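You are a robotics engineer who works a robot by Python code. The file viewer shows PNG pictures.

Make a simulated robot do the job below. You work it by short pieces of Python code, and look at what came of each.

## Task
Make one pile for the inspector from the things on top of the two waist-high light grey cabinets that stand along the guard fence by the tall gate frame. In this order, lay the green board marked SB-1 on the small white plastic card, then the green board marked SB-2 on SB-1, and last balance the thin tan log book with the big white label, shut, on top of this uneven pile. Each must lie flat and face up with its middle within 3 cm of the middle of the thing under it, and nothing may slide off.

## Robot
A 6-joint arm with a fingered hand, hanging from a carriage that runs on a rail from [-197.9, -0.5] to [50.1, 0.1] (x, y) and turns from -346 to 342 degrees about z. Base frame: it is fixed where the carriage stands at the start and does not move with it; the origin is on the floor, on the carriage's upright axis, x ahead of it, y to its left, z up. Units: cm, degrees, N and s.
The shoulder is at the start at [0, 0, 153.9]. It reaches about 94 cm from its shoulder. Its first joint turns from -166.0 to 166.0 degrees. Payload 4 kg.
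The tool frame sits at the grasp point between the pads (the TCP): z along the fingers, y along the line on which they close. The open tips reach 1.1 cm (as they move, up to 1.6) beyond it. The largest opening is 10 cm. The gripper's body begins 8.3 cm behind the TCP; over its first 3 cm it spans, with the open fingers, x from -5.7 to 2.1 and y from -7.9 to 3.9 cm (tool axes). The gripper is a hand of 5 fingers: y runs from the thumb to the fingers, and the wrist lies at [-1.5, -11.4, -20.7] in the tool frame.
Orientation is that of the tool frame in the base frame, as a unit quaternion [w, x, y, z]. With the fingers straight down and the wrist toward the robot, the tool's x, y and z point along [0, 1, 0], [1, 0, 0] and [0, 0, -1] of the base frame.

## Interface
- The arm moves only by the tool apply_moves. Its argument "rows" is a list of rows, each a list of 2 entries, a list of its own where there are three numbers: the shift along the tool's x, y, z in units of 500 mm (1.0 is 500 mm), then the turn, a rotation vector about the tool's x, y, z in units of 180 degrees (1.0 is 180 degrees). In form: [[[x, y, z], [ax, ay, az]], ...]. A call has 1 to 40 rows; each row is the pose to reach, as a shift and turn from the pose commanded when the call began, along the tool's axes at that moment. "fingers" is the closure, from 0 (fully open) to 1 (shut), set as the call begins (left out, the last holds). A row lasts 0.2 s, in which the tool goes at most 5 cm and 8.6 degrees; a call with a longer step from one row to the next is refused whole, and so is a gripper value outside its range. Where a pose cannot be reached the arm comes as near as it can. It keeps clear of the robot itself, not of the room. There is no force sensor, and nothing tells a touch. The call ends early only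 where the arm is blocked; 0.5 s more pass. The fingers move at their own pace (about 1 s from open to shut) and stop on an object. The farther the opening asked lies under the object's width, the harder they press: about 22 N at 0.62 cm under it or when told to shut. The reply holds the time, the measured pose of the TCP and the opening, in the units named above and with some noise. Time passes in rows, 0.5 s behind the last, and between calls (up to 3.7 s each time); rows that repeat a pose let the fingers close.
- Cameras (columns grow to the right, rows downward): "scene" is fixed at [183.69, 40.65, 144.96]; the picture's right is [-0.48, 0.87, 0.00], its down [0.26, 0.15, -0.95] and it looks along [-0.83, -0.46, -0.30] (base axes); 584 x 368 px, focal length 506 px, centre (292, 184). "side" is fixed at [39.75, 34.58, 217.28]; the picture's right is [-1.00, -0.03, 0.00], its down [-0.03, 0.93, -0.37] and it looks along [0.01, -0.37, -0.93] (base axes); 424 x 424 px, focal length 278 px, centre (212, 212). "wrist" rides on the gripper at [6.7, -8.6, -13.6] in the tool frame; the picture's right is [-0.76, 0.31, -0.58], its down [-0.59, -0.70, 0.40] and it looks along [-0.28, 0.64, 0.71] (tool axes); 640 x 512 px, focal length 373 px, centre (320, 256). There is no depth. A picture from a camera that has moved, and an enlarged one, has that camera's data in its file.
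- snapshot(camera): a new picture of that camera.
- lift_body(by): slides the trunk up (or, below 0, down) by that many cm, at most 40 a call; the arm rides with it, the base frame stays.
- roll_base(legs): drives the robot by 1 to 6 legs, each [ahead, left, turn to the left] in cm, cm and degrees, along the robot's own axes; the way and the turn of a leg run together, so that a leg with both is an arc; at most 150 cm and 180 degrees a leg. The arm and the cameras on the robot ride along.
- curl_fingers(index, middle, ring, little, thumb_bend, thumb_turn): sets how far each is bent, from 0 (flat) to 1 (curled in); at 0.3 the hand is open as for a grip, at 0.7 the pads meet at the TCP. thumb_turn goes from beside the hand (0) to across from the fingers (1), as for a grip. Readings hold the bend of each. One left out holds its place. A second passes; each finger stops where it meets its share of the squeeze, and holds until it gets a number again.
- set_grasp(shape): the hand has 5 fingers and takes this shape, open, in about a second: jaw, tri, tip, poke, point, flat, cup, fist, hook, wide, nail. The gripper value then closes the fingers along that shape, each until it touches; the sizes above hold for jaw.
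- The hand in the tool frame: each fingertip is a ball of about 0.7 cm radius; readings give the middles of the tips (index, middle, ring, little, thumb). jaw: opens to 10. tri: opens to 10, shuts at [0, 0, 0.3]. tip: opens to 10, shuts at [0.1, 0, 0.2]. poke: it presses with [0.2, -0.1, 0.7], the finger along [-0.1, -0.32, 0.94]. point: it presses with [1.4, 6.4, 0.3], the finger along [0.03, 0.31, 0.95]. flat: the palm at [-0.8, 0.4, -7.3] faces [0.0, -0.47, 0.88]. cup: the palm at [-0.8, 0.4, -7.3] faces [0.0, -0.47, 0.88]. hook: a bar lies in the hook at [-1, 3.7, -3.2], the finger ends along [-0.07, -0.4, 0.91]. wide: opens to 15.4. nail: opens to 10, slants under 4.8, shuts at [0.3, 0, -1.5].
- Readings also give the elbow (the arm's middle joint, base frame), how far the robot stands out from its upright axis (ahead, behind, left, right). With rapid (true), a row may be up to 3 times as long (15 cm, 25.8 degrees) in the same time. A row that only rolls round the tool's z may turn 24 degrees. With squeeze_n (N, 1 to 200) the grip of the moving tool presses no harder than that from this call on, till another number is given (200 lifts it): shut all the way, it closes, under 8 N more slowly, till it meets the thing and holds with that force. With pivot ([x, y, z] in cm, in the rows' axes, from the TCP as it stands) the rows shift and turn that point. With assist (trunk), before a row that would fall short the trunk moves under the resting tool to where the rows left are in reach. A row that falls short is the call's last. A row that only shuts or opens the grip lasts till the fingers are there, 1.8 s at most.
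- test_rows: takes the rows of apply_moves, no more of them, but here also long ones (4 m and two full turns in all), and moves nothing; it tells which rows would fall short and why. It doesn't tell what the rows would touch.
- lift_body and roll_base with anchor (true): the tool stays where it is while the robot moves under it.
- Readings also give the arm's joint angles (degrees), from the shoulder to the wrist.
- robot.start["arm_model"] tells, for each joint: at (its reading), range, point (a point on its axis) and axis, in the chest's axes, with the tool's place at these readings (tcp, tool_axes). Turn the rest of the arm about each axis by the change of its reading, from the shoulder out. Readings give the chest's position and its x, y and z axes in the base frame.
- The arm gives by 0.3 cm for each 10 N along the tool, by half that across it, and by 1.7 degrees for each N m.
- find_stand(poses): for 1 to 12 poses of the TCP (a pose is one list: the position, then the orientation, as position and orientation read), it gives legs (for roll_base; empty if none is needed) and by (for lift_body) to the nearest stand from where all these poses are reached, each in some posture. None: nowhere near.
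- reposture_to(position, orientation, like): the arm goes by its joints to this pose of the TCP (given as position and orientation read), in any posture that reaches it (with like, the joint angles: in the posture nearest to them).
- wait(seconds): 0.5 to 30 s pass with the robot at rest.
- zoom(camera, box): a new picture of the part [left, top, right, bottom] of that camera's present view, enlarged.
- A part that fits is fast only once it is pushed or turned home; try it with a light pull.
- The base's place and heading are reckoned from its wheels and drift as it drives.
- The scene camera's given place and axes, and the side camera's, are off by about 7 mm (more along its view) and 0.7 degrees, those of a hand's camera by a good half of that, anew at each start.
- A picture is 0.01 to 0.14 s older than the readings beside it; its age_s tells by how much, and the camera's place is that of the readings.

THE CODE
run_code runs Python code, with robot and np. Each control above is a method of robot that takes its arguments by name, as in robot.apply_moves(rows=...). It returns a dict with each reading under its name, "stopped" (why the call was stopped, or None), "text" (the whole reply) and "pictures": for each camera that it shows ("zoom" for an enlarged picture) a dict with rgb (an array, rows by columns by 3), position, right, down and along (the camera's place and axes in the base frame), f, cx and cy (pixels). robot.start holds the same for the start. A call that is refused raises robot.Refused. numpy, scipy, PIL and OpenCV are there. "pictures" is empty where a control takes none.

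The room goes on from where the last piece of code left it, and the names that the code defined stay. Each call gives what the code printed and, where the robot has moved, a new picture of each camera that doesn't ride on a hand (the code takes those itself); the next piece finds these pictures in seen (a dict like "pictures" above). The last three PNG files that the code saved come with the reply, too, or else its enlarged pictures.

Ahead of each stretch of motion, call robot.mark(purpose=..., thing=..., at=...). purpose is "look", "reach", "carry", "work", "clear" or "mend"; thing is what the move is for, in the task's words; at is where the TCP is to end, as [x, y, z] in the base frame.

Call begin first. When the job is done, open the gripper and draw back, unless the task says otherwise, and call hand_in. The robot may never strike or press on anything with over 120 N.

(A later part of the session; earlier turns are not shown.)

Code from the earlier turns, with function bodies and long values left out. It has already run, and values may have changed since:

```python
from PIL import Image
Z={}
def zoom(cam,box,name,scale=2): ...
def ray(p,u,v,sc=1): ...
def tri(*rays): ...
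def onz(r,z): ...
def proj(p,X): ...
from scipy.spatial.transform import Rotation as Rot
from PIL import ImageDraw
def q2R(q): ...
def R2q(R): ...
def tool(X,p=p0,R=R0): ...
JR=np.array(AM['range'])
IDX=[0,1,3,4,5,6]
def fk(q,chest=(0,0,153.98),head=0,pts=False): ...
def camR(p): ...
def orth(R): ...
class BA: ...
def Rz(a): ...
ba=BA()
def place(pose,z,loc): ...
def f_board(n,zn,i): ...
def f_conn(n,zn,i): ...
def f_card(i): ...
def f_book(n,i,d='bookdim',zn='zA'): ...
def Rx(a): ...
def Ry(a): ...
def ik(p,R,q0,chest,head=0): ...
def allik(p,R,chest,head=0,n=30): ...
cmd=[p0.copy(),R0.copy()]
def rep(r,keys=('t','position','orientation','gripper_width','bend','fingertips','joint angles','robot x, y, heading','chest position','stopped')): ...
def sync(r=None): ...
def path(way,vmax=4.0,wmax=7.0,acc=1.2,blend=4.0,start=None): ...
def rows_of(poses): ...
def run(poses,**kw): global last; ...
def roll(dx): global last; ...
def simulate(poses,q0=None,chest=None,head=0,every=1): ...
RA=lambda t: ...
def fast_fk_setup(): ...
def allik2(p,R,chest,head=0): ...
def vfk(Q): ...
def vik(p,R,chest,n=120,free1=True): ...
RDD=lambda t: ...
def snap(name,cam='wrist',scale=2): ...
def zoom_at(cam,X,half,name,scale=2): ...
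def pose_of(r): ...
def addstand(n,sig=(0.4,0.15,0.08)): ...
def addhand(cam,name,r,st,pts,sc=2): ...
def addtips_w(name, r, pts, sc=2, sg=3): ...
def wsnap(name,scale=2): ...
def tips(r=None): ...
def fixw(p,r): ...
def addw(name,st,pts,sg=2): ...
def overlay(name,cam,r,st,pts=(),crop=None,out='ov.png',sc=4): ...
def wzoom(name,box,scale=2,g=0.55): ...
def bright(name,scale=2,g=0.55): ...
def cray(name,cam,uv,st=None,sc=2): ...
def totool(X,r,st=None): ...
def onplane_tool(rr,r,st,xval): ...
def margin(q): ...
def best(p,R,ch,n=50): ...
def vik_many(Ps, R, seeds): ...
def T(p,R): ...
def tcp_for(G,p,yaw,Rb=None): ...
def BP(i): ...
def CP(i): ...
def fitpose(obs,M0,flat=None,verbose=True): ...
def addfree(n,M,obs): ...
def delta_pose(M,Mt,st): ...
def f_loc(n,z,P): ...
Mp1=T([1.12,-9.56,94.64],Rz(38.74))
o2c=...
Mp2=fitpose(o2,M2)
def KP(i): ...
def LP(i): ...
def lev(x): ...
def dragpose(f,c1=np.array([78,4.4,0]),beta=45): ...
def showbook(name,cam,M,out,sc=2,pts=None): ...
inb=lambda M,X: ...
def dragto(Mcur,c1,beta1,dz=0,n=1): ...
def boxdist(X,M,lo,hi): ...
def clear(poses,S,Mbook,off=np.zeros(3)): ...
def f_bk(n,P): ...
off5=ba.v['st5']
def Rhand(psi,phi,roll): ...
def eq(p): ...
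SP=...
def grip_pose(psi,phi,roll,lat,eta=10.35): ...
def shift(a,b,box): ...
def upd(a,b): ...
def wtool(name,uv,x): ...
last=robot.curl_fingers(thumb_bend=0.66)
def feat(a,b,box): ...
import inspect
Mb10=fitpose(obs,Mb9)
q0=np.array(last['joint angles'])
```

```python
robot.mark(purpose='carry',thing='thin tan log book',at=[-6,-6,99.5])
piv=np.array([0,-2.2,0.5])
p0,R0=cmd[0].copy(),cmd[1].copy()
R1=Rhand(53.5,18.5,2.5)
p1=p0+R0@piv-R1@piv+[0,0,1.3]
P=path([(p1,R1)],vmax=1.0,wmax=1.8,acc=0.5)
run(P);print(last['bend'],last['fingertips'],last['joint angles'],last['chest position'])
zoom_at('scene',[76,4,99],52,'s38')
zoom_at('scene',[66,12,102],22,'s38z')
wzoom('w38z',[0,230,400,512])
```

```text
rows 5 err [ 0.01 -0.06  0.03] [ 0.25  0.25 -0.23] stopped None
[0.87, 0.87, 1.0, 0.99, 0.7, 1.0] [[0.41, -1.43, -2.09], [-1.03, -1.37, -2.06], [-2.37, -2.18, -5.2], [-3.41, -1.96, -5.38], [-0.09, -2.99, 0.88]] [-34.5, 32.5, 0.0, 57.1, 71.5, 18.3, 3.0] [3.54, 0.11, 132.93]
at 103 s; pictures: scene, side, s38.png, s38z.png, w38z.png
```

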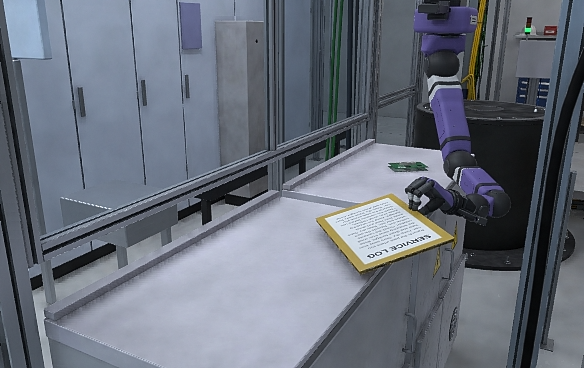

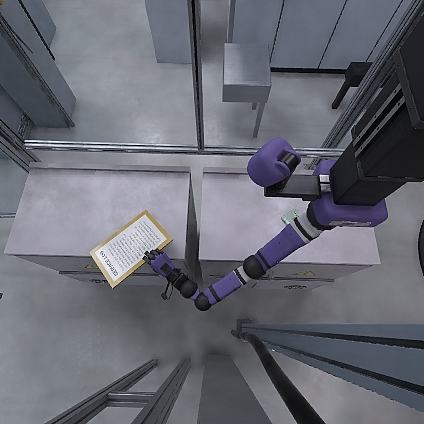

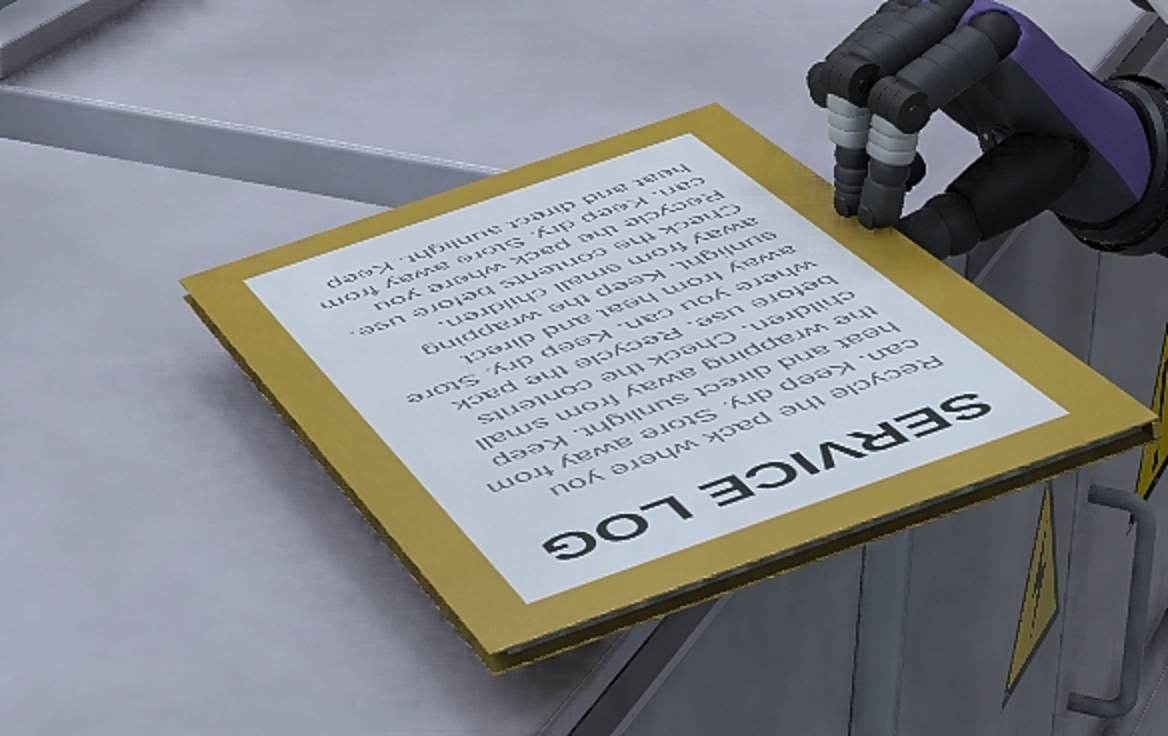

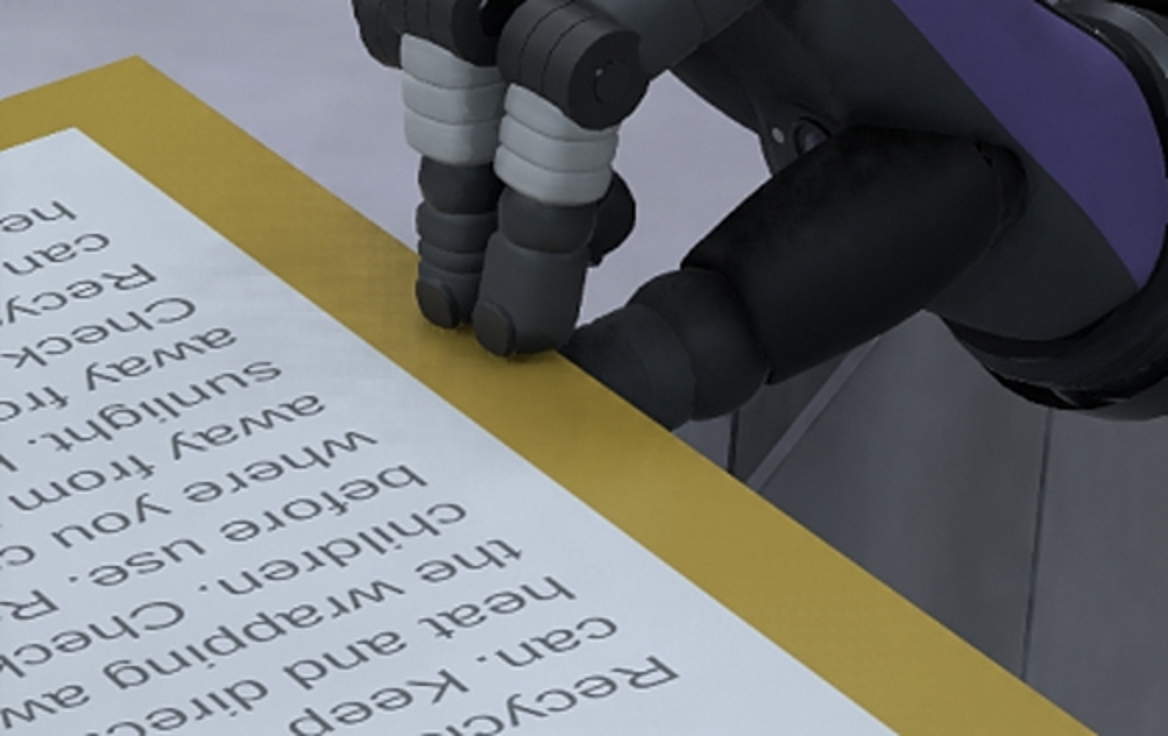

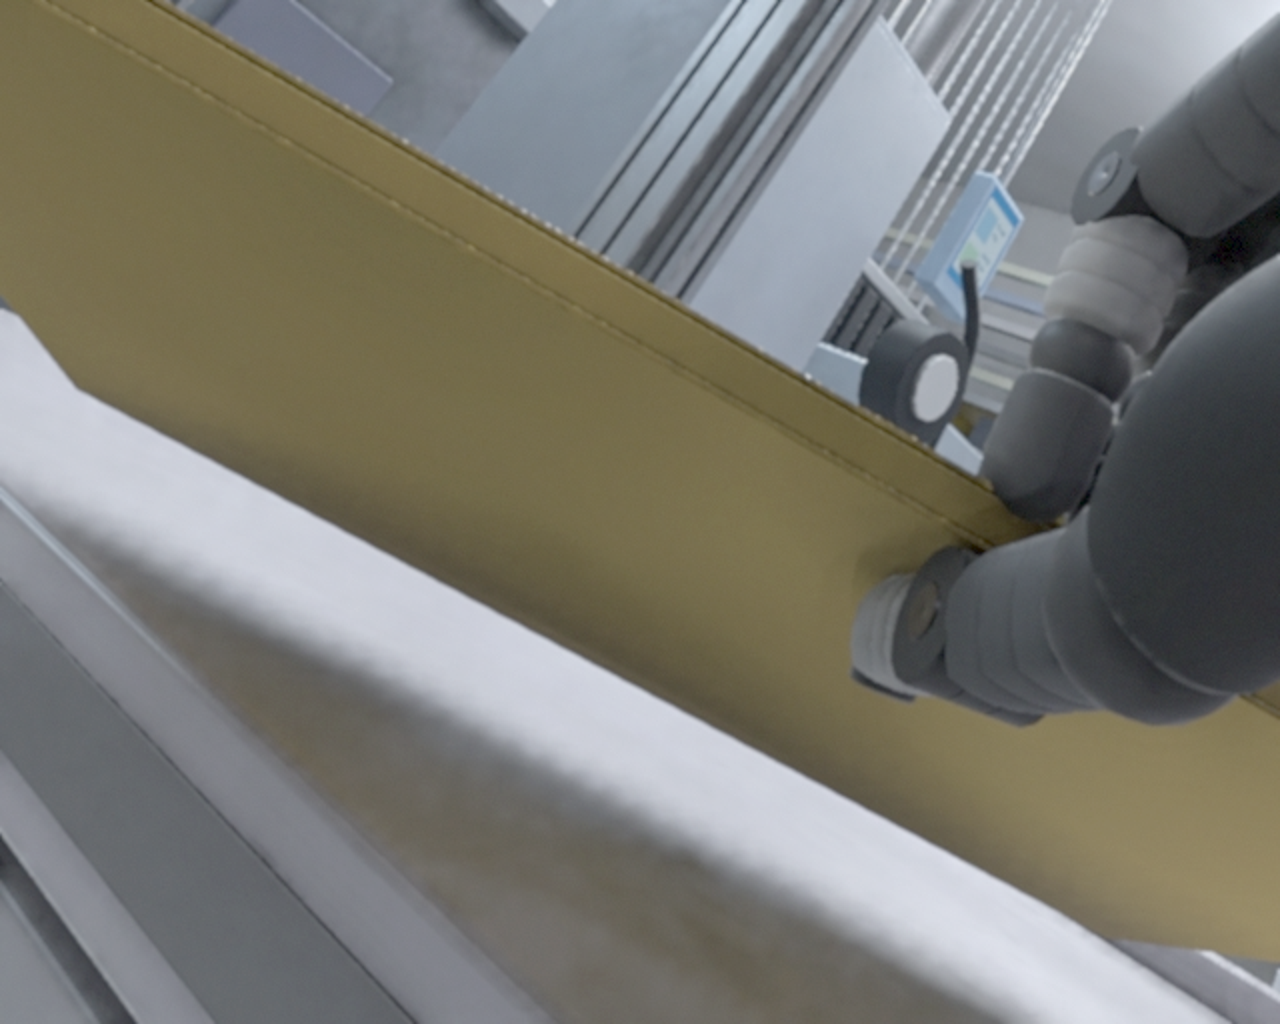

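```python
obs=[('s38','scene',None,np.array(u),P_) for u,P_ in [((494,655),KP(0)),((178,282),KP(1)),((717,102),KP(2)),((1159,421),KP(3)),((526,603),LP(0)),((244,281),LP(1)),((690,133),LP(2)),((1068,412),LP(3))]]
Mb11=fitpose(obs,Mb10)
for i in range(4): print(i,Mb11[:3,:3]@(KP(i)-[0,0,.8])+Mb11[:3,3])
print(inb(Mb11,tips()+off5))
p,R=pose_of(last);G11=np.linalg.inv(T(p+off5,R))@Mb11;print('book in tool',G11,np.degrees(np.arcsin(-G11[1,1])))
zoom_at('side',[76,4,99],55,'d38')
```

```text
pos [75.61  5.08 99.33] ypr [43.33  0.21 13.81] rms 0.89 max 1.7 sd [0.23 0.08 0.1  0.16 0.12 0.1 ]
0 [94.2   7.94 96.64]
1 [ 71.66 -13.34  96.76]
2 [ 57.01   2.22 102.01]
3 [ 79.56  23.49 101.89]
[[-1.74 10.73  1.51]
 [-3.16 10.44  1.56]
 [-5.04 13.35  1.03]
 [-6.1  13.32  1.26]
 [-1.72  7.88 -0.32]]
book in tool [[ 0.98  0.18  0.01  0.2 ]
 [ 0.01 -0.09  1.   -1.94]
 [ 0.18 -0.98 -0.09  8.88]
 [ 0.    0.    0.    1.  ]] 5.193175046971826
at 103 s; pictures: d38.png
```

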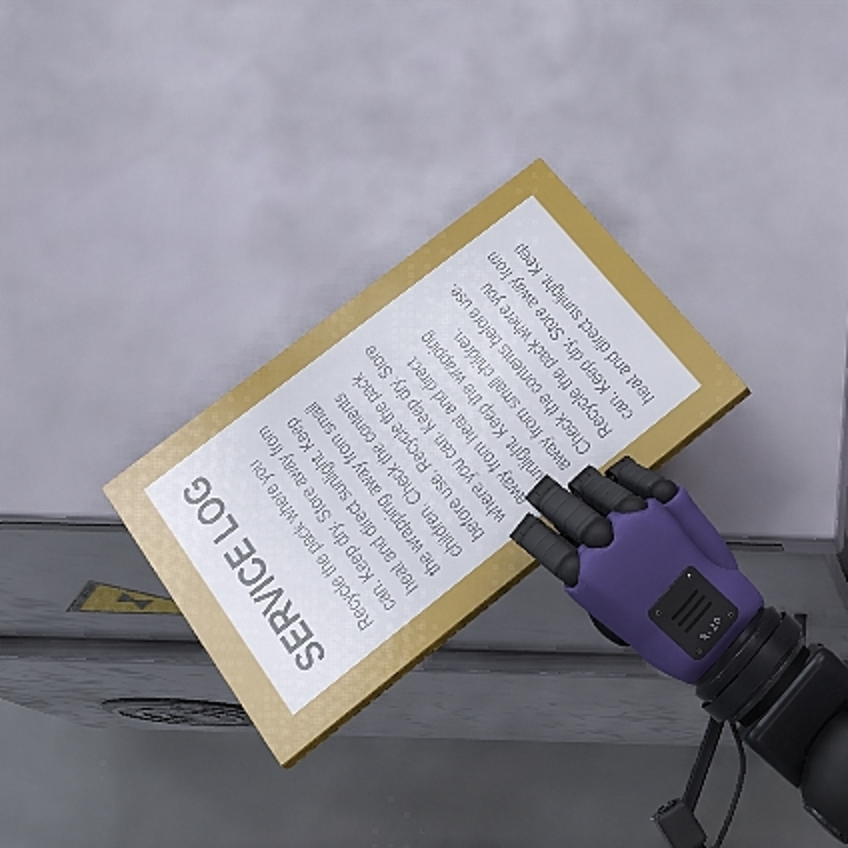

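```python
print(last['t'])
Rc=Rhand(46,7,0.5)
Pc=path([(np.array([70.5,5.5,109.0]),Rhand(51,10,1.2)),(np.array([73.8,-4.3,111.0]),Rc)],vmax=3.0,wmax=4.0,acc=0.8,blend=5)
simulate(Pc,head=-0.5)
for p,R in Pc:
    M=T(p+off5,R)@G11
    print(p,'book',M[:3,3],Rot.from_matrix(M[:3,:3]).as_euler('ZYX',degrees=True),'low %.1f'%min((M[:3,:3]@(KP(i)-[0,0,.8])+M[:3,3])[2] for i in range(4)))
clear(Pc,SP[10:],np.eye(4))
```

```text
103.3
0 [ 69.25   8.83 104.46] [-34.  32.  57.  71.  20.   3.] e0.00 elbow [ 23.  13. 104.] j4 [ 44.  26. 100.] j5 [ 50.  22. 100.]
1 [ 69.58   7.95 105.65] [-33.  33.  58.  70.  21.   2.] e0.00 elbow [ 23.  12. 104.] j4 [ 44.  26. 100.] j5 [ 51.  21. 100.]
2 [ 70.12   6.47 107.21] [-31.  33.  59.  69.  24.   0.] e0.00 elbow [ 24.  12. 104.] j4 [ 45.  24. 101.] j5 [ 51.  20. 101.]
3 [ 70.88   4.32 108.71] [-28.  33.  59.  67.  26.  -1.] e0.00 elbow [ 24.  11. 104.] j4 [ 47.  22. 101.] j5 [ 53.  18. 101.]
4 [ 71.73   1.85 109.7 ] [-25.  34.  58.  65.  27.  -1.] e0.00 elbow [ 25.  10. 104.] j4 [ 48.  20. 101.] j5 [ 54.  15. 102.]
5 [ 72.61  -0.77 110.28] [-22.  35.  57.  63.  28.  -1.] e0.00 elbow [ 26.   9. 105.] j4 [ 49.  18. 102.] j5 [ 55.  13. 102.]
6 [ 73.26  -2.68 110.67] [-20.  36.  56.  62.  29.  -1.] e0.00 elbow [ 27.   8. 105.] j4 [ 51.  17. 102.] j5 [ 56.  11. 102.]
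7 [ 73.65  -3.86 110.91] [-19.  36.  55.  62.  29.  -1.] e0.00 elbow [ 27.   8. 105.] j4 [ 51.  16. 102.] j5 [ 57.  10. 102.]
8 [ 73.8  -4.3 111. ] [-18.  37.  54.  61.  30.  -0.] e0.00 elbow [ 28.   8. 105.] j4 [ 51.  15. 102.] j5 [ 57.  10. 102.]
[ 69.25   8.83 104.46] book [ 75.83   4.61 100.08] [43.23  0.2  12.45] low 97.7
[ 69.58   7.95 105.65] book [ 76.22   3.54 101.54] [42.58  0.17 10.46] low 99.5
[ 70.12   6.47 107.21] book [ 76.8    1.81 103.46] [41.58  0.13  7.87] low 101.9
[ 70.88   4.32 108.71] book [ 77.55  -0.6  105.31] [40.27  0.09  5.4 ] low 104.3
[ 71.73   1.85 109.7 ] book [ 78.34  -3.3  106.55] [38.9   0.08  3.78] low 105.8
[ 72.61  -0.77 110.28] book [ 79.12  -6.12 107.25] [37.54  0.12  2.89] low 106.7
[ 73.26  -2.68 110.67] book [ 79.69  -8.17 107.73] [36.56  0.14  2.29] low 107.2
[ 73.65  -3.86 110.91] book [ 80.04  -9.43 108.02] [35.95  0.14  1.92] low 107.6
[ 73.8  -4.3 111. ] book [ 80.17  -9.9  108.13] [35.72  0.14  1.78] low 107.7
0 [ 69.25   8.83 104.46] book 101.6 (2) cab 7.9 (1)
1 [ 69.58   7.95 105.65] book 102.1 (2) cab 7.8 (1)
2 [ 70.12   6.47 107.21] book 102.8 (2) cab 7.8 (1)
3 [ 70.88   4.32 108.71] book 103.6 (2) cab 7.3 (2)
4 [ 71.73   1.85 109.7 ] book 104.3 (2) cab 5.9 (2)
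5 [ 72.61  -0.77 110.28] book 105.0 (2) cab 4.7 (2)
6 [ 73.26  -2.68 110.67] book 105.4 (2) cab 4.2 (2)
7 [ 73.65  -3.86 110.91] book 105.8 (2) cab 4.0 (2)
8 [ 73.8  -4.3 111. ] book 105.9 (2) cab 4.0 (2)
at 103 s; pictures: none, as the robot has not moved
```

```python
run(Pc);print(last['t'],last['bend'],last['fingertips'],last['joint angles'],last['chest position'],last['elbow'])
zoom_at('scene',[79,-9,108],46,'s39')
zoom_at('side',[79,-9,108],58,'d39')
wzoom('w39z',[0,230,400,512])
```

```text
rows 9 err [ 0.    0.1  -0.03] [ 0.12  0.14 -0.09] stopped None
105.5 [0.87, 0.87, 1.0, 0.99, 0.69, 1.0] [[0.4, -1.47, -2.07], [-1.04, -1.46, -2.28], [-2.37, -2.18, -5.2], [-3.38, -1.9, -5.41], [-0.09, -2.99, 0.88]] [-18.3, 37.2, 0.0, 53.5, 61.9, 29.5, -0.1] [3.55, 0.12, 132.93] [27.74, 7.66, 105.46]
at 106 s; pictures: scene, side, s39.png, d39.png, w39z.png
```

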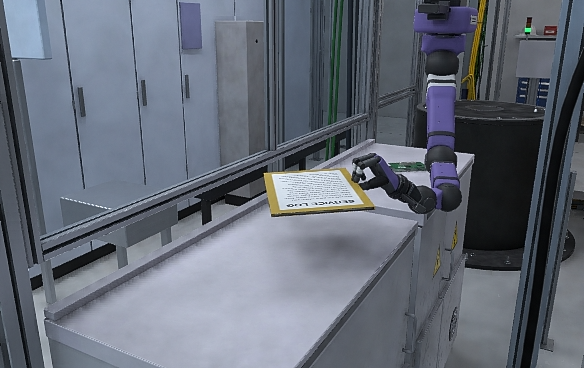

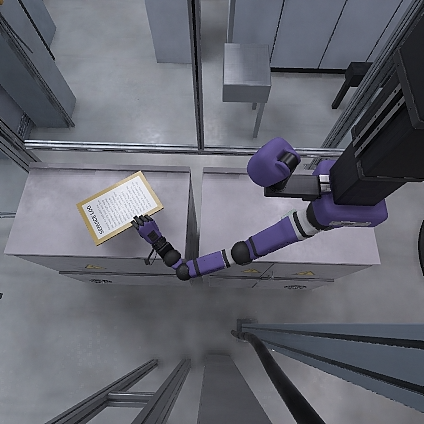

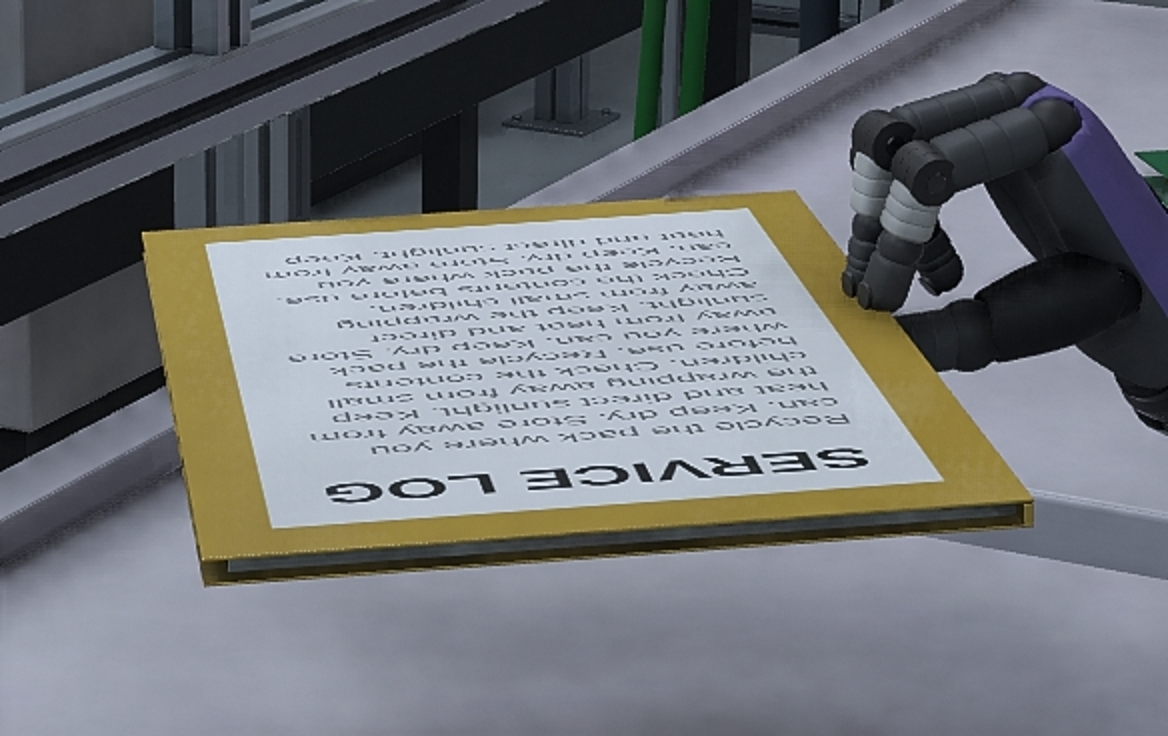

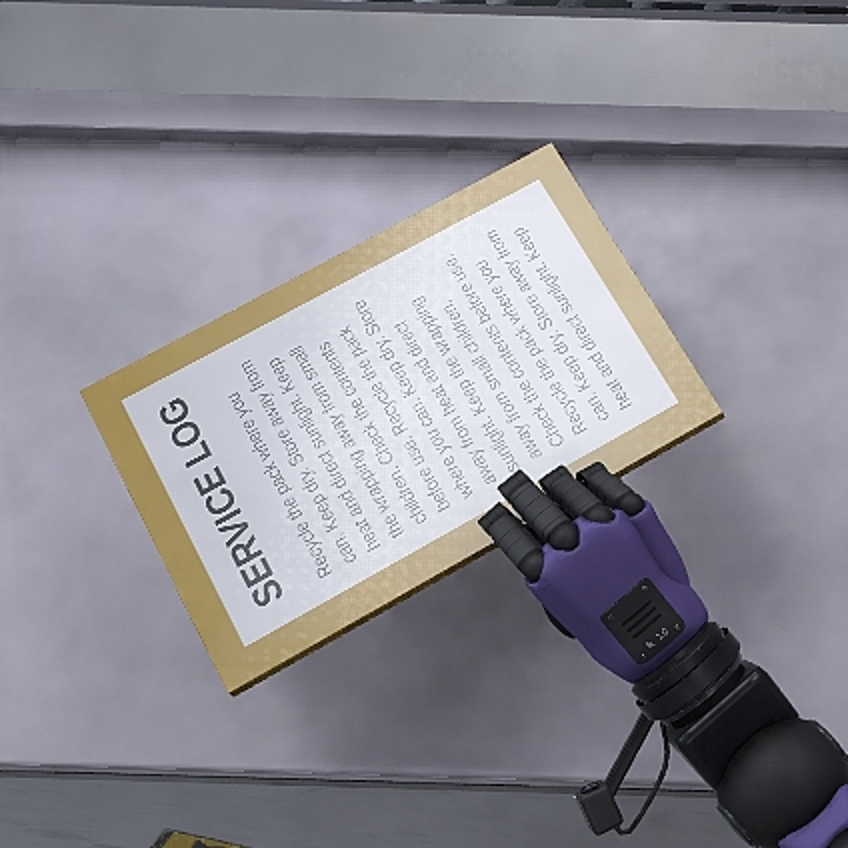

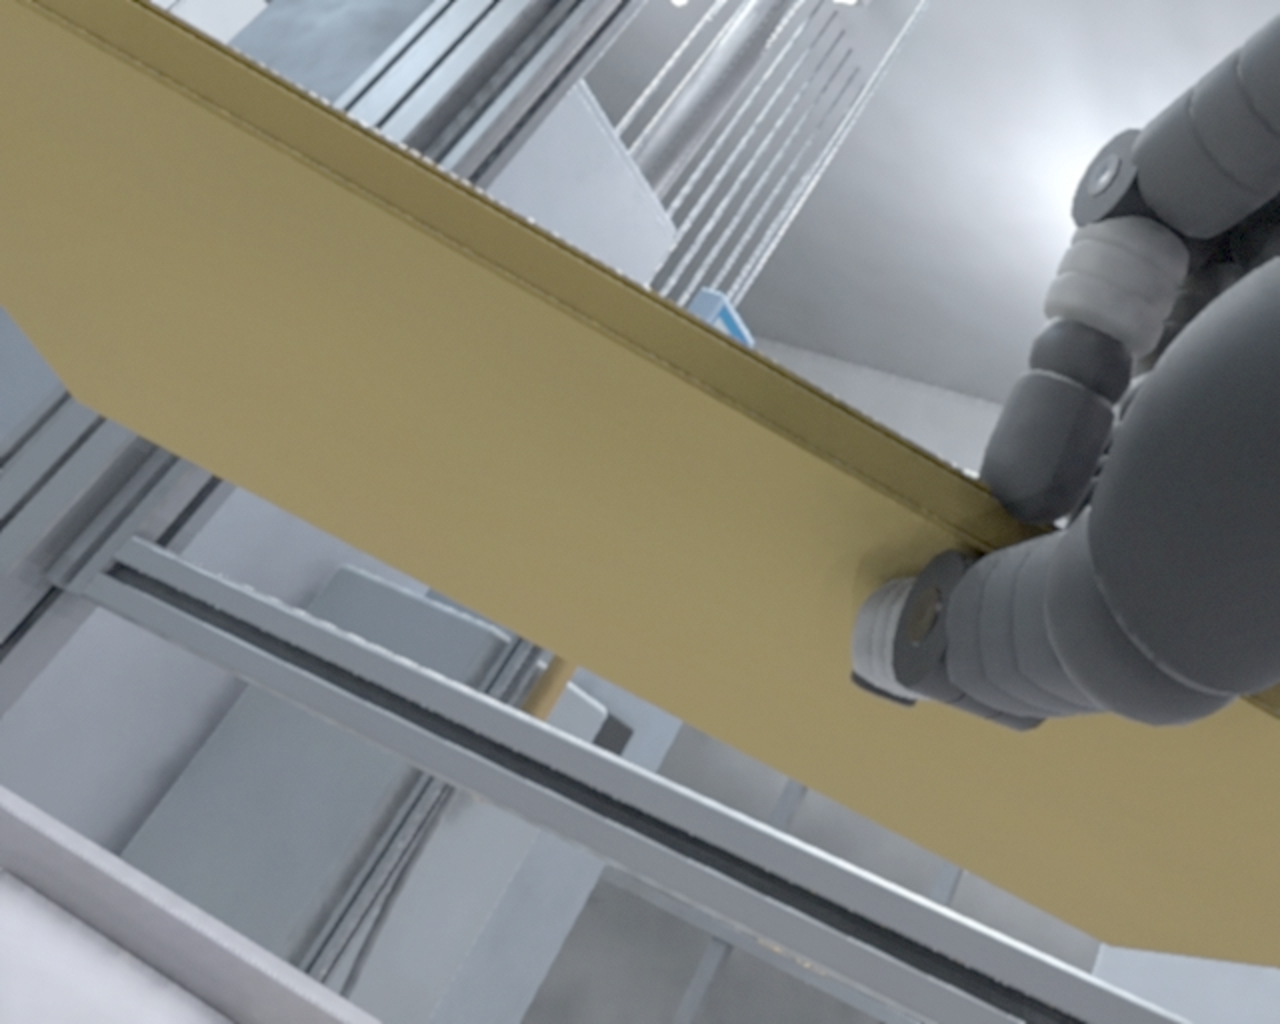

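```python
def bobs(name,cam,K,L,st=None):
    return [(name,cam,st,np.array(u),KP(i)) for i,u in enumerate(K) if u is not None]+[(name,cam,st,np.array(u),LP(i)) for i,u in enumerate(L) if u is not None]
o39=bobs('s39','scene',[(201,559),(142,231),(795,190),(1034,499)],[(272,529),(205,243),(749,208),(942,481)])+bobs('d39','side',[(79,392),(552,143),(724,414),(230,692)],[(121,402),(540,180),(678,404),(245,646)])
Mb12=fitpose(o39,T(cmd[0],cmd[1])@G11)
print(inb(Mb12,tips()+off5))
p,R=pose_of(last);G12=np.linalg.inv(T(p+off5,R))@Mb12;print('book in tool',G12,np.degrees(np.arcsin(-G12[1,1])))
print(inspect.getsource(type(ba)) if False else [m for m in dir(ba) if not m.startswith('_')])
print(list(ba.v.keys()))
print(last['robot x, y, heading'])
```

```text
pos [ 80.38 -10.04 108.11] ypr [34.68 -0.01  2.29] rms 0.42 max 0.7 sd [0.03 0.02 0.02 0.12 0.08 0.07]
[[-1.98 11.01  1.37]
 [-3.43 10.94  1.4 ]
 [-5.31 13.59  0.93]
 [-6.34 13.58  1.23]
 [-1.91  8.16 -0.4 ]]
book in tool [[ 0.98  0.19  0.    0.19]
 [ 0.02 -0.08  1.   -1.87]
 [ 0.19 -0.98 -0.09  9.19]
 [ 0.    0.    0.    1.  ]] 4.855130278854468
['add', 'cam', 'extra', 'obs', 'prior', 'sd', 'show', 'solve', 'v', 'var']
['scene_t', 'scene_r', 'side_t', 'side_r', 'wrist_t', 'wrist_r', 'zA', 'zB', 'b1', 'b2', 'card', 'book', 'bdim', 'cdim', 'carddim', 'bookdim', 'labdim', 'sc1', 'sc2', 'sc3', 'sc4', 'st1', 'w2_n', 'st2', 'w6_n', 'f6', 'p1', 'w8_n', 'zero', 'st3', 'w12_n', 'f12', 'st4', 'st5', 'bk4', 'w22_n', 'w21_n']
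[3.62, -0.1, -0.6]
at 106 s; pictures: none, as the robot has not moved
```

```python
r_before=last
roll(-79.5)
zoom_at('scene',[0,-8,102],36,'s40')
zoom_at('side',[-2,-6,104],62,'d40')
wsnap('w40')
```

```text
t: 109.9
position: [-7.25, -3.65, 110.98]
orientation: [0.606, 0.69, 0.294, 0.265]
gripper_width: 1.83
shape: fingers
bend: [0.87, 0.87, 1.0, 0.99, 0.67, 1.0]
fingertips: [[0.4, -1.47, -2.07], [-1.04, -1.46, -2.28], [-2.37, -2.18, -5.2], [-3.38, -1.9, -5.41], [-0.09, -2.99, 0.88]]
joint angles: [-18.3, 37.2, 0.0, 53.6, 61.8, 29.4, -0.2]
elbow: [-53.85, 7.8, 105.72]
trunk travel left (down, up): [-28.2, 31.8]
robot x, y, heading: [-77.71, -0.18, 0.3]
stands out: [71.8, 9.6, 21.2, 11.0]
chest position: [-77.79, -0.17, 132.97]
chest axes: [[1.0, 0.0023, 0.0], [-0.0023, 1.0, 0.0001], [0.0, -0.0001, 1.0]]
at 110 s; pictures: scene, side, s40.png, d40.png, w40.png
```

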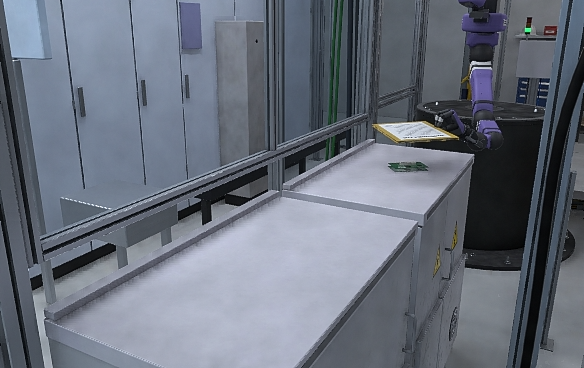

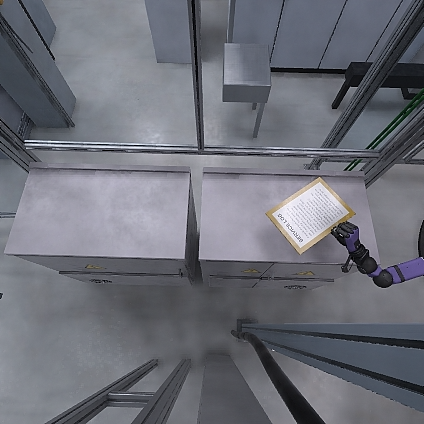

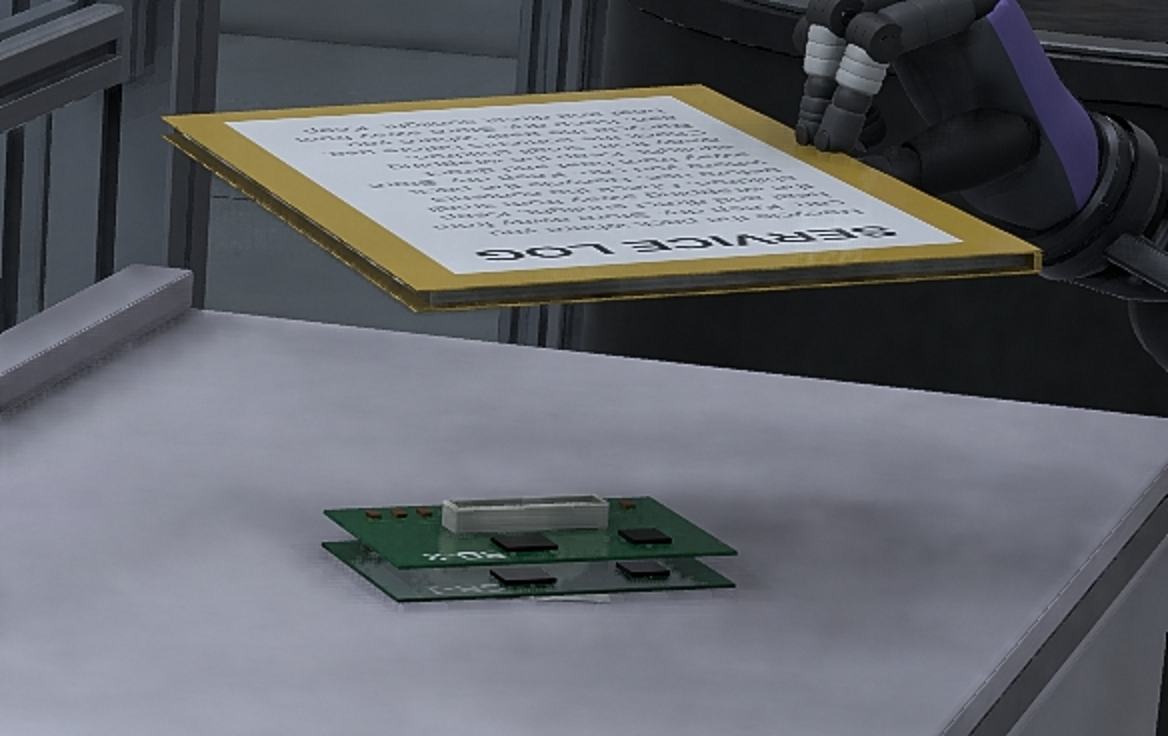

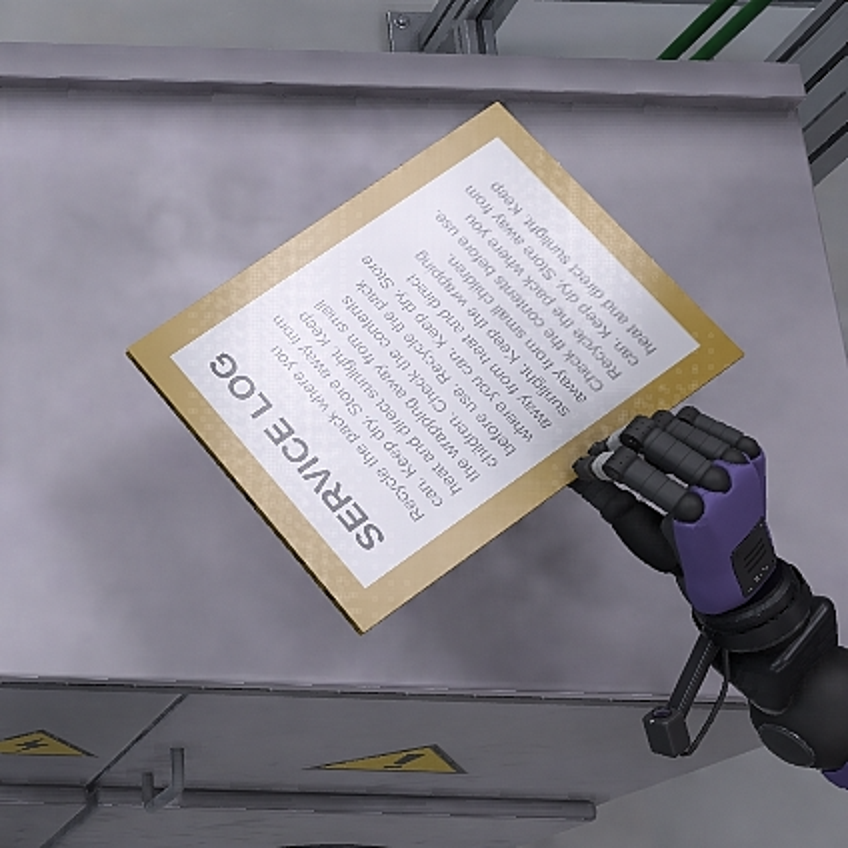

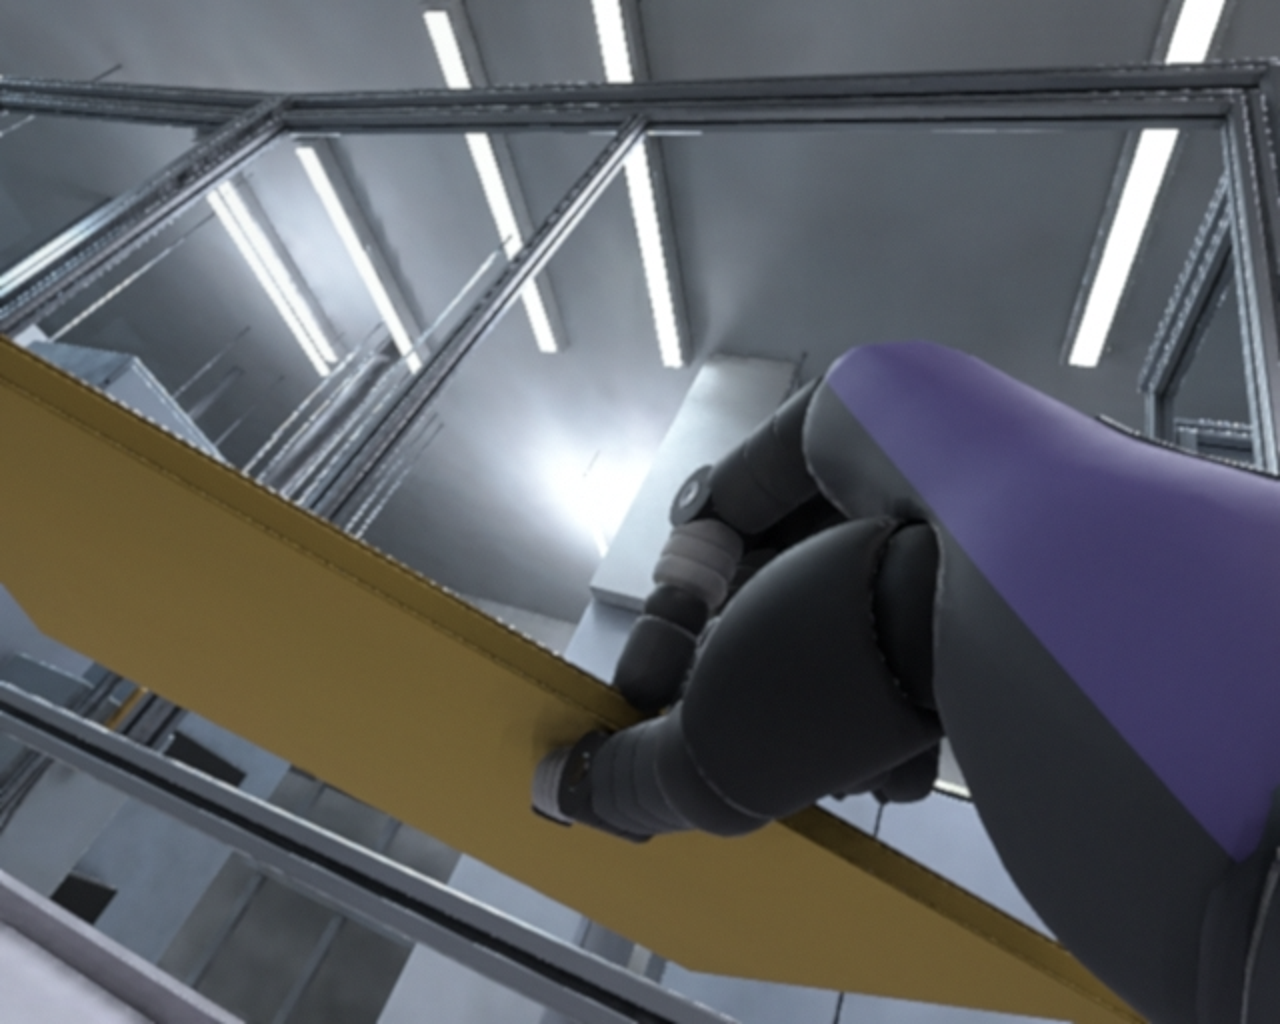

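```python
o40=bobs('s40','scene',[(415,291),(161,117),(698,84),(1041,251)],[(456,274),(224,122),(675,95),(963,241)])+bobs('d40','side',[(126,353),(498,101),(745,353),(363,632)],[(170,356),(497,137),(699,346),(367,588)])
Mb13=fitpose(o40,T(cmd[0],cmd[1])@G12)
p,R=pose_of(last);Mpred=T(p+off5,R)@G12;print('pred',Mpred[:3,3],Rot.from_matrix(Mpred[:3,:3]).as_euler('ZYX',degrees=True))
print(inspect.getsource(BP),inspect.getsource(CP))
def draw_box(d,c,M,f,col,sc=2):
    U=[tuple(proj(c,M[:3,:3]@f(i)+M[:3,3])*sc) for i in range(4)]
    for u in U: d.ellipse([u[0]-2,u[1]-2,u[0]+2,u[1]+2],outline=col)
    return U
zoom_at('scene',[1,-9.6,96],16,'s40z')
c=ba.cam('scene',Z['s40z']);im=Image.fromarray(Z['s40z']['rgb']);im=im.resize((im.width*2,im.height*2),Image.BICUBIC);d=ImageDraw.Draw(im)
for M,col in [(Mp1,'red'),(Mp2,'yellow')]:
    print(np.round(draw_box(d,c,M,BP,col)),np.round(draw_box(d,c,M,CP,col)))
im.save('s40z.png')
wzoom('w40z',[0,230,400,512])
print(shift('w39z','w40z',(300,60,420,160)) )
```

```text
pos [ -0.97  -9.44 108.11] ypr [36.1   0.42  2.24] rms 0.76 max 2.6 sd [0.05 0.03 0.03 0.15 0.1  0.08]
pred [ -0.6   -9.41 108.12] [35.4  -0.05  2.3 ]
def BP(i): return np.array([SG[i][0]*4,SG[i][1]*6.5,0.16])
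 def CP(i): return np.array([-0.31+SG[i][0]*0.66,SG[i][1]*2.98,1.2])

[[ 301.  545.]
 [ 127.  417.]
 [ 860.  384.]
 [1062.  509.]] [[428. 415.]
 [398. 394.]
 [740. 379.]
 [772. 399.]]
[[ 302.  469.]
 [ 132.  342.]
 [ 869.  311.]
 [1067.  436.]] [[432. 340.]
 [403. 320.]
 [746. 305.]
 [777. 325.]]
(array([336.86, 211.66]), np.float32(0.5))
at 110 s; pictures: s40z.png, w40z.png
```

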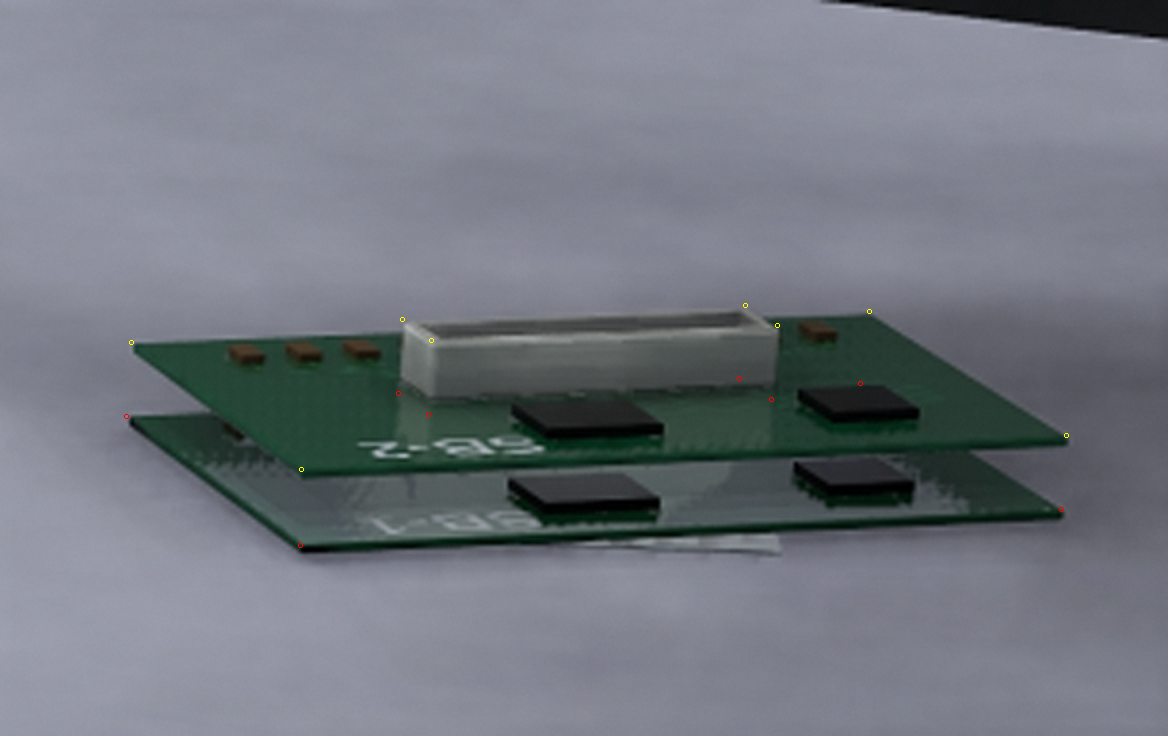

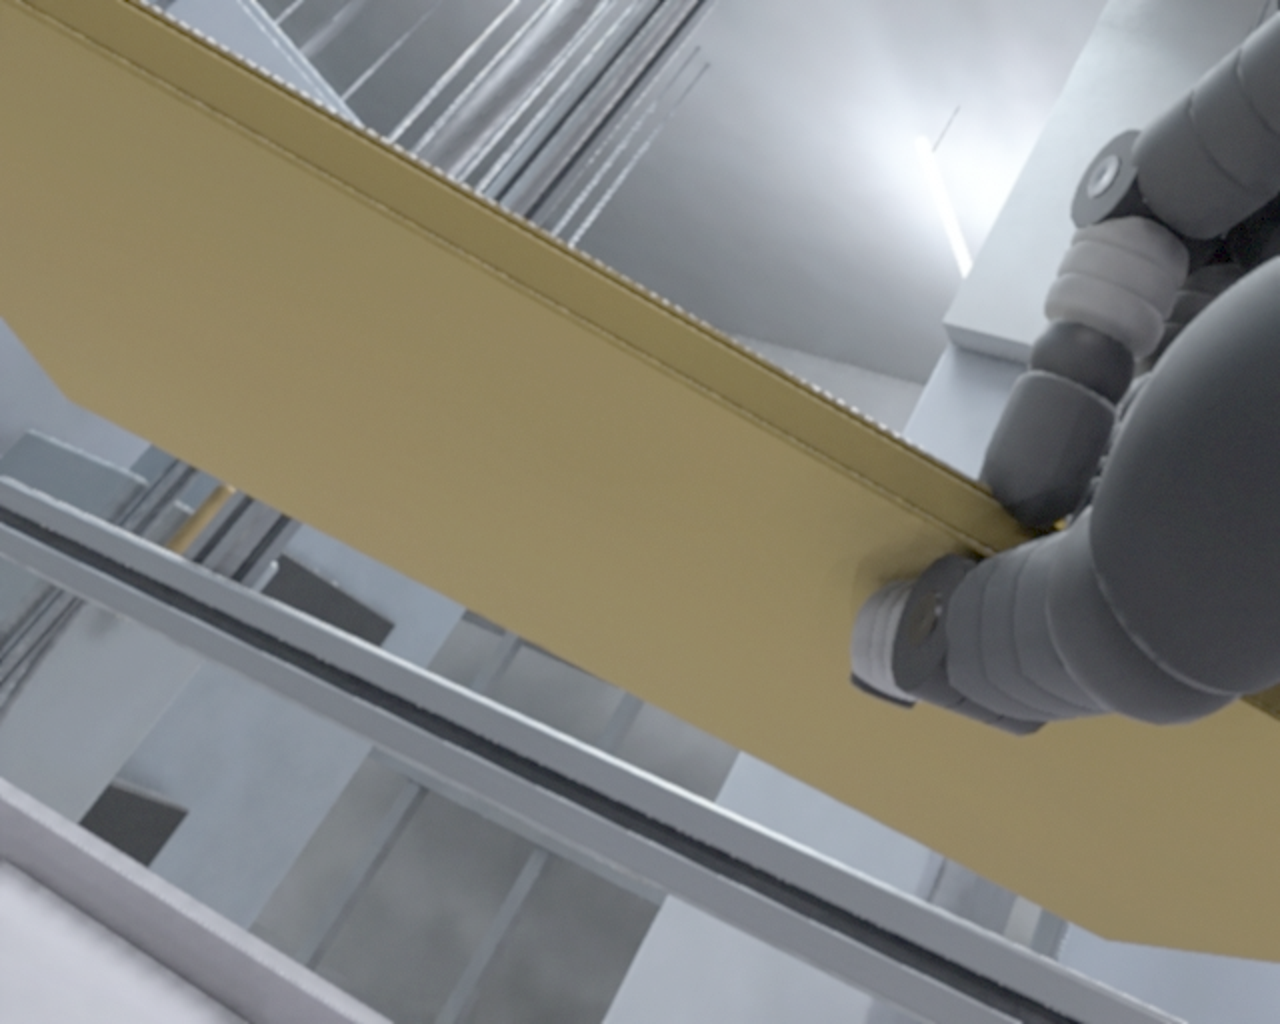

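```python
p,R=pose_of(last)
off6=Mb13[:3,3]-(T(p,R)@G12)[:3,3];print(off6)
W=p+off6+R@np.array([-1.5,-9,-17])
def overlay_sp(name,cam,S,r=None,off=off6,out=None):
    p,R=pose_of(r or last);c=ba.cam(cam,Z[name]);a=(255*(Z[name]['rgb']/255.)**0.6).astype(np.uint8);im=Image.fromarray(a);im=im.resize((im.width*2,im.height*2),Image.BICUBIC);d=ImageDraw.Draw(im)
    for s in np.array(S):
        X=p+off+R@s[:3];u=proj(c,X)*2;rr=2*c['f']*s[3]/np.linalg.norm(X-c['position'])
        d.ellipse([u[0]-rr,u[1]-rr,u[0]+rr,u[1]+rr],outline='yellow')
    im.save((out or name)+'.png')
zoom_at('scene',W,26,'s40w');overlay_sp('s40w','scene',SP)
zoom_at('side',W,36,'d40w');overlay_sp('d40w','side',SP)
```

```text
[-0.33  0.15  0.13]
at 110 s; pictures: s40w.png, d40w.png
```

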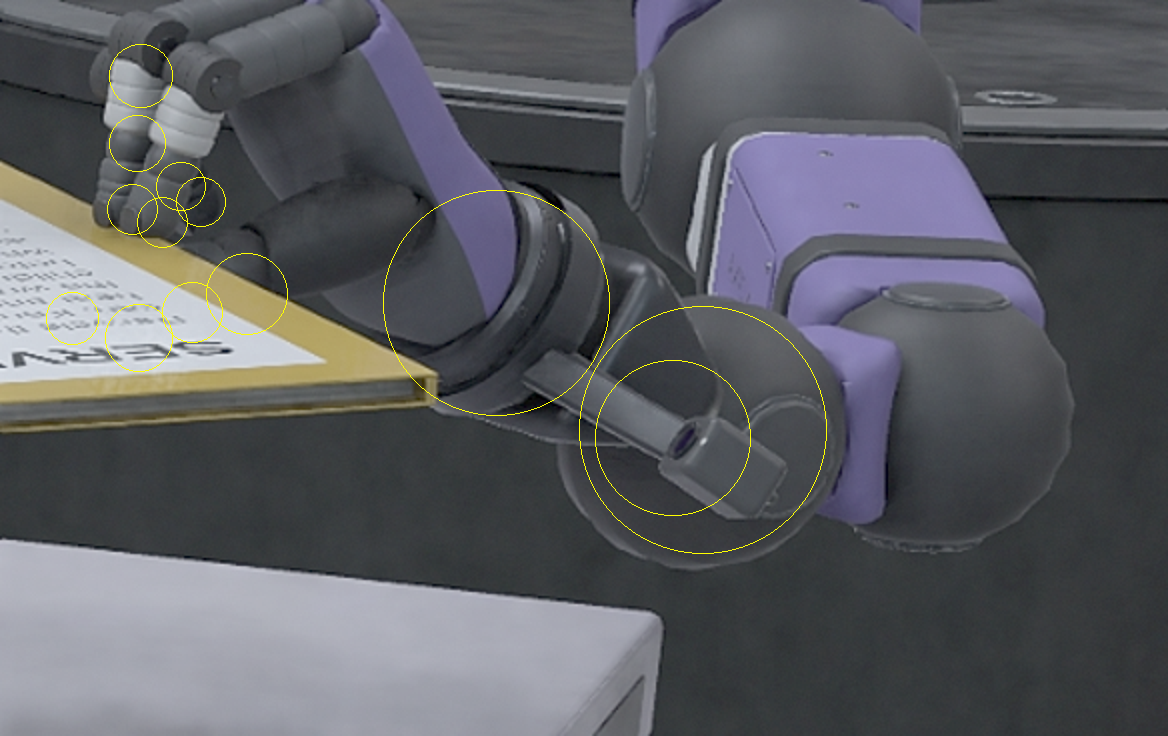

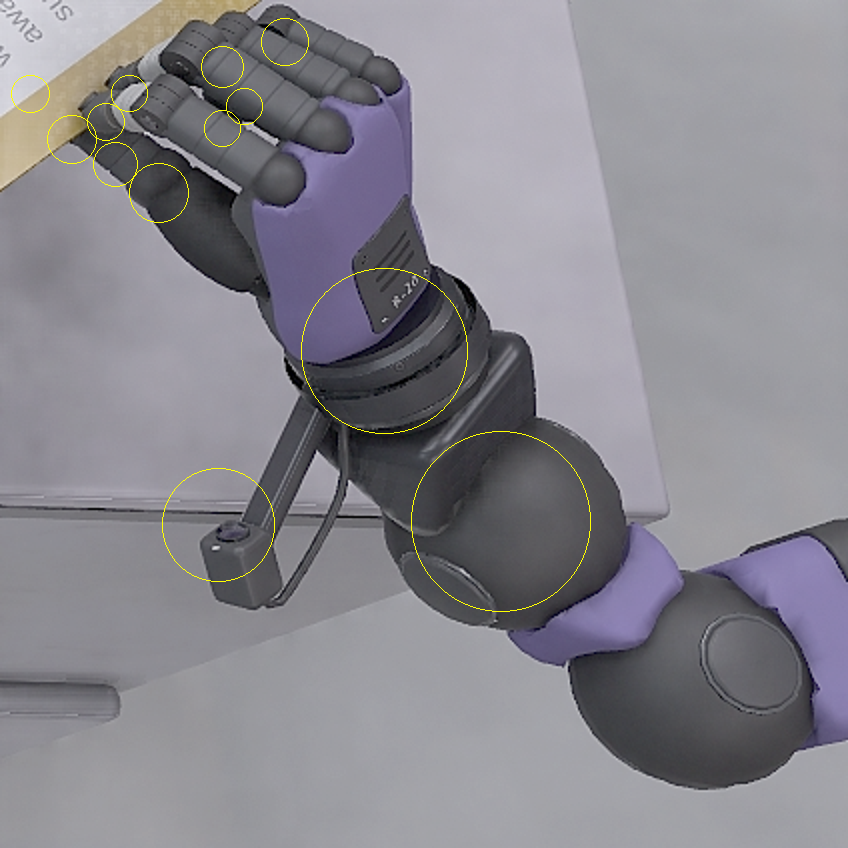

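```python
for o in o2c: print(o[:4])
o2f=[o for o in o2c if o[1]!='wrist']
o2f+= [('s40z','scene',None,np.array(u),P_) for u,P_ in [((302,470),BP(0)),((134,345),BP(1)),((872,315),BP(2)),((1067,437),BP(3))]]
Mp2f=fitpose(o2f,Mp2);Mp2g=fitpose([o for o in o2f if o[1]=='side'],Mp2,flat=95.86)
print(Mp2[:3,3])
for uv in [(100,500),(300,506),(600,516),(100,510),(300,515)]:
    print(uv,onz(cray('d40w','side',uv),94.58))
print('table z from scene corner', tri([cray('d40w','side',(664,516)),cray('s40w','scene',(658,614))]))
```

```text
('d14', 'side', None, (352, 341))
('d14', 'side', None, (387, 315))
('d14', 'side', None, (538, 480))
('d14', 'side', None, (503, 507))
('s14', 'scene', None, (438, 333))
('s14', 'scene', None, (412, 317))
('s14', 'scene', None, (682, 303))
('s14', 'scene', None, (711, 318))
pos [ 1.02 -9.57 95.83] ypr [38.02 -0.16  0.07] rms 0.63 max 1.7 sd [0.05 0.02 0.02 0.15 0.24 0.2 ]
pos [ 1.02 -9.5  95.86] ypr [38.54  0.    0.  ] rms 0.17 max 0.3 sd [0.04 0.04 0.83]
[ 0.98 -9.61 95.86]
(100, 500) [-13.74   8.56  94.58]
(300, 506) [-21.33   8.53  94.58]
(600, 516) [-32.69   8.54  94.58]
(100, 510) [-13.69   8.94  94.58]
(300, 515) [-21.28   8.88  94.58]
Traceback (most recent call last):
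  File "code95", line 9, in <module>
    print('table z from scene corner', tri([cray('d40w','side',(664,516)),cray('s40w','scene',(658,614))]))
                                       ~~~^^^^^^^^^^^^^^^^^^^^^^^^^^^^^^^^^^^^^^^^^^^^^^^^^^^^^^^^^^^^^^^^
  File "code4", line 9, in tri
    M=np.eye(3)-np.outer(d,d);A+=M;b+=M@o
      ~~~~~~~~~^~~~~~~~~~~~~~
ValueError: operands could not be broadcast together with shapes (3,3) (6,6)
at 110 s; pictures: none, as the robot has not moved
```

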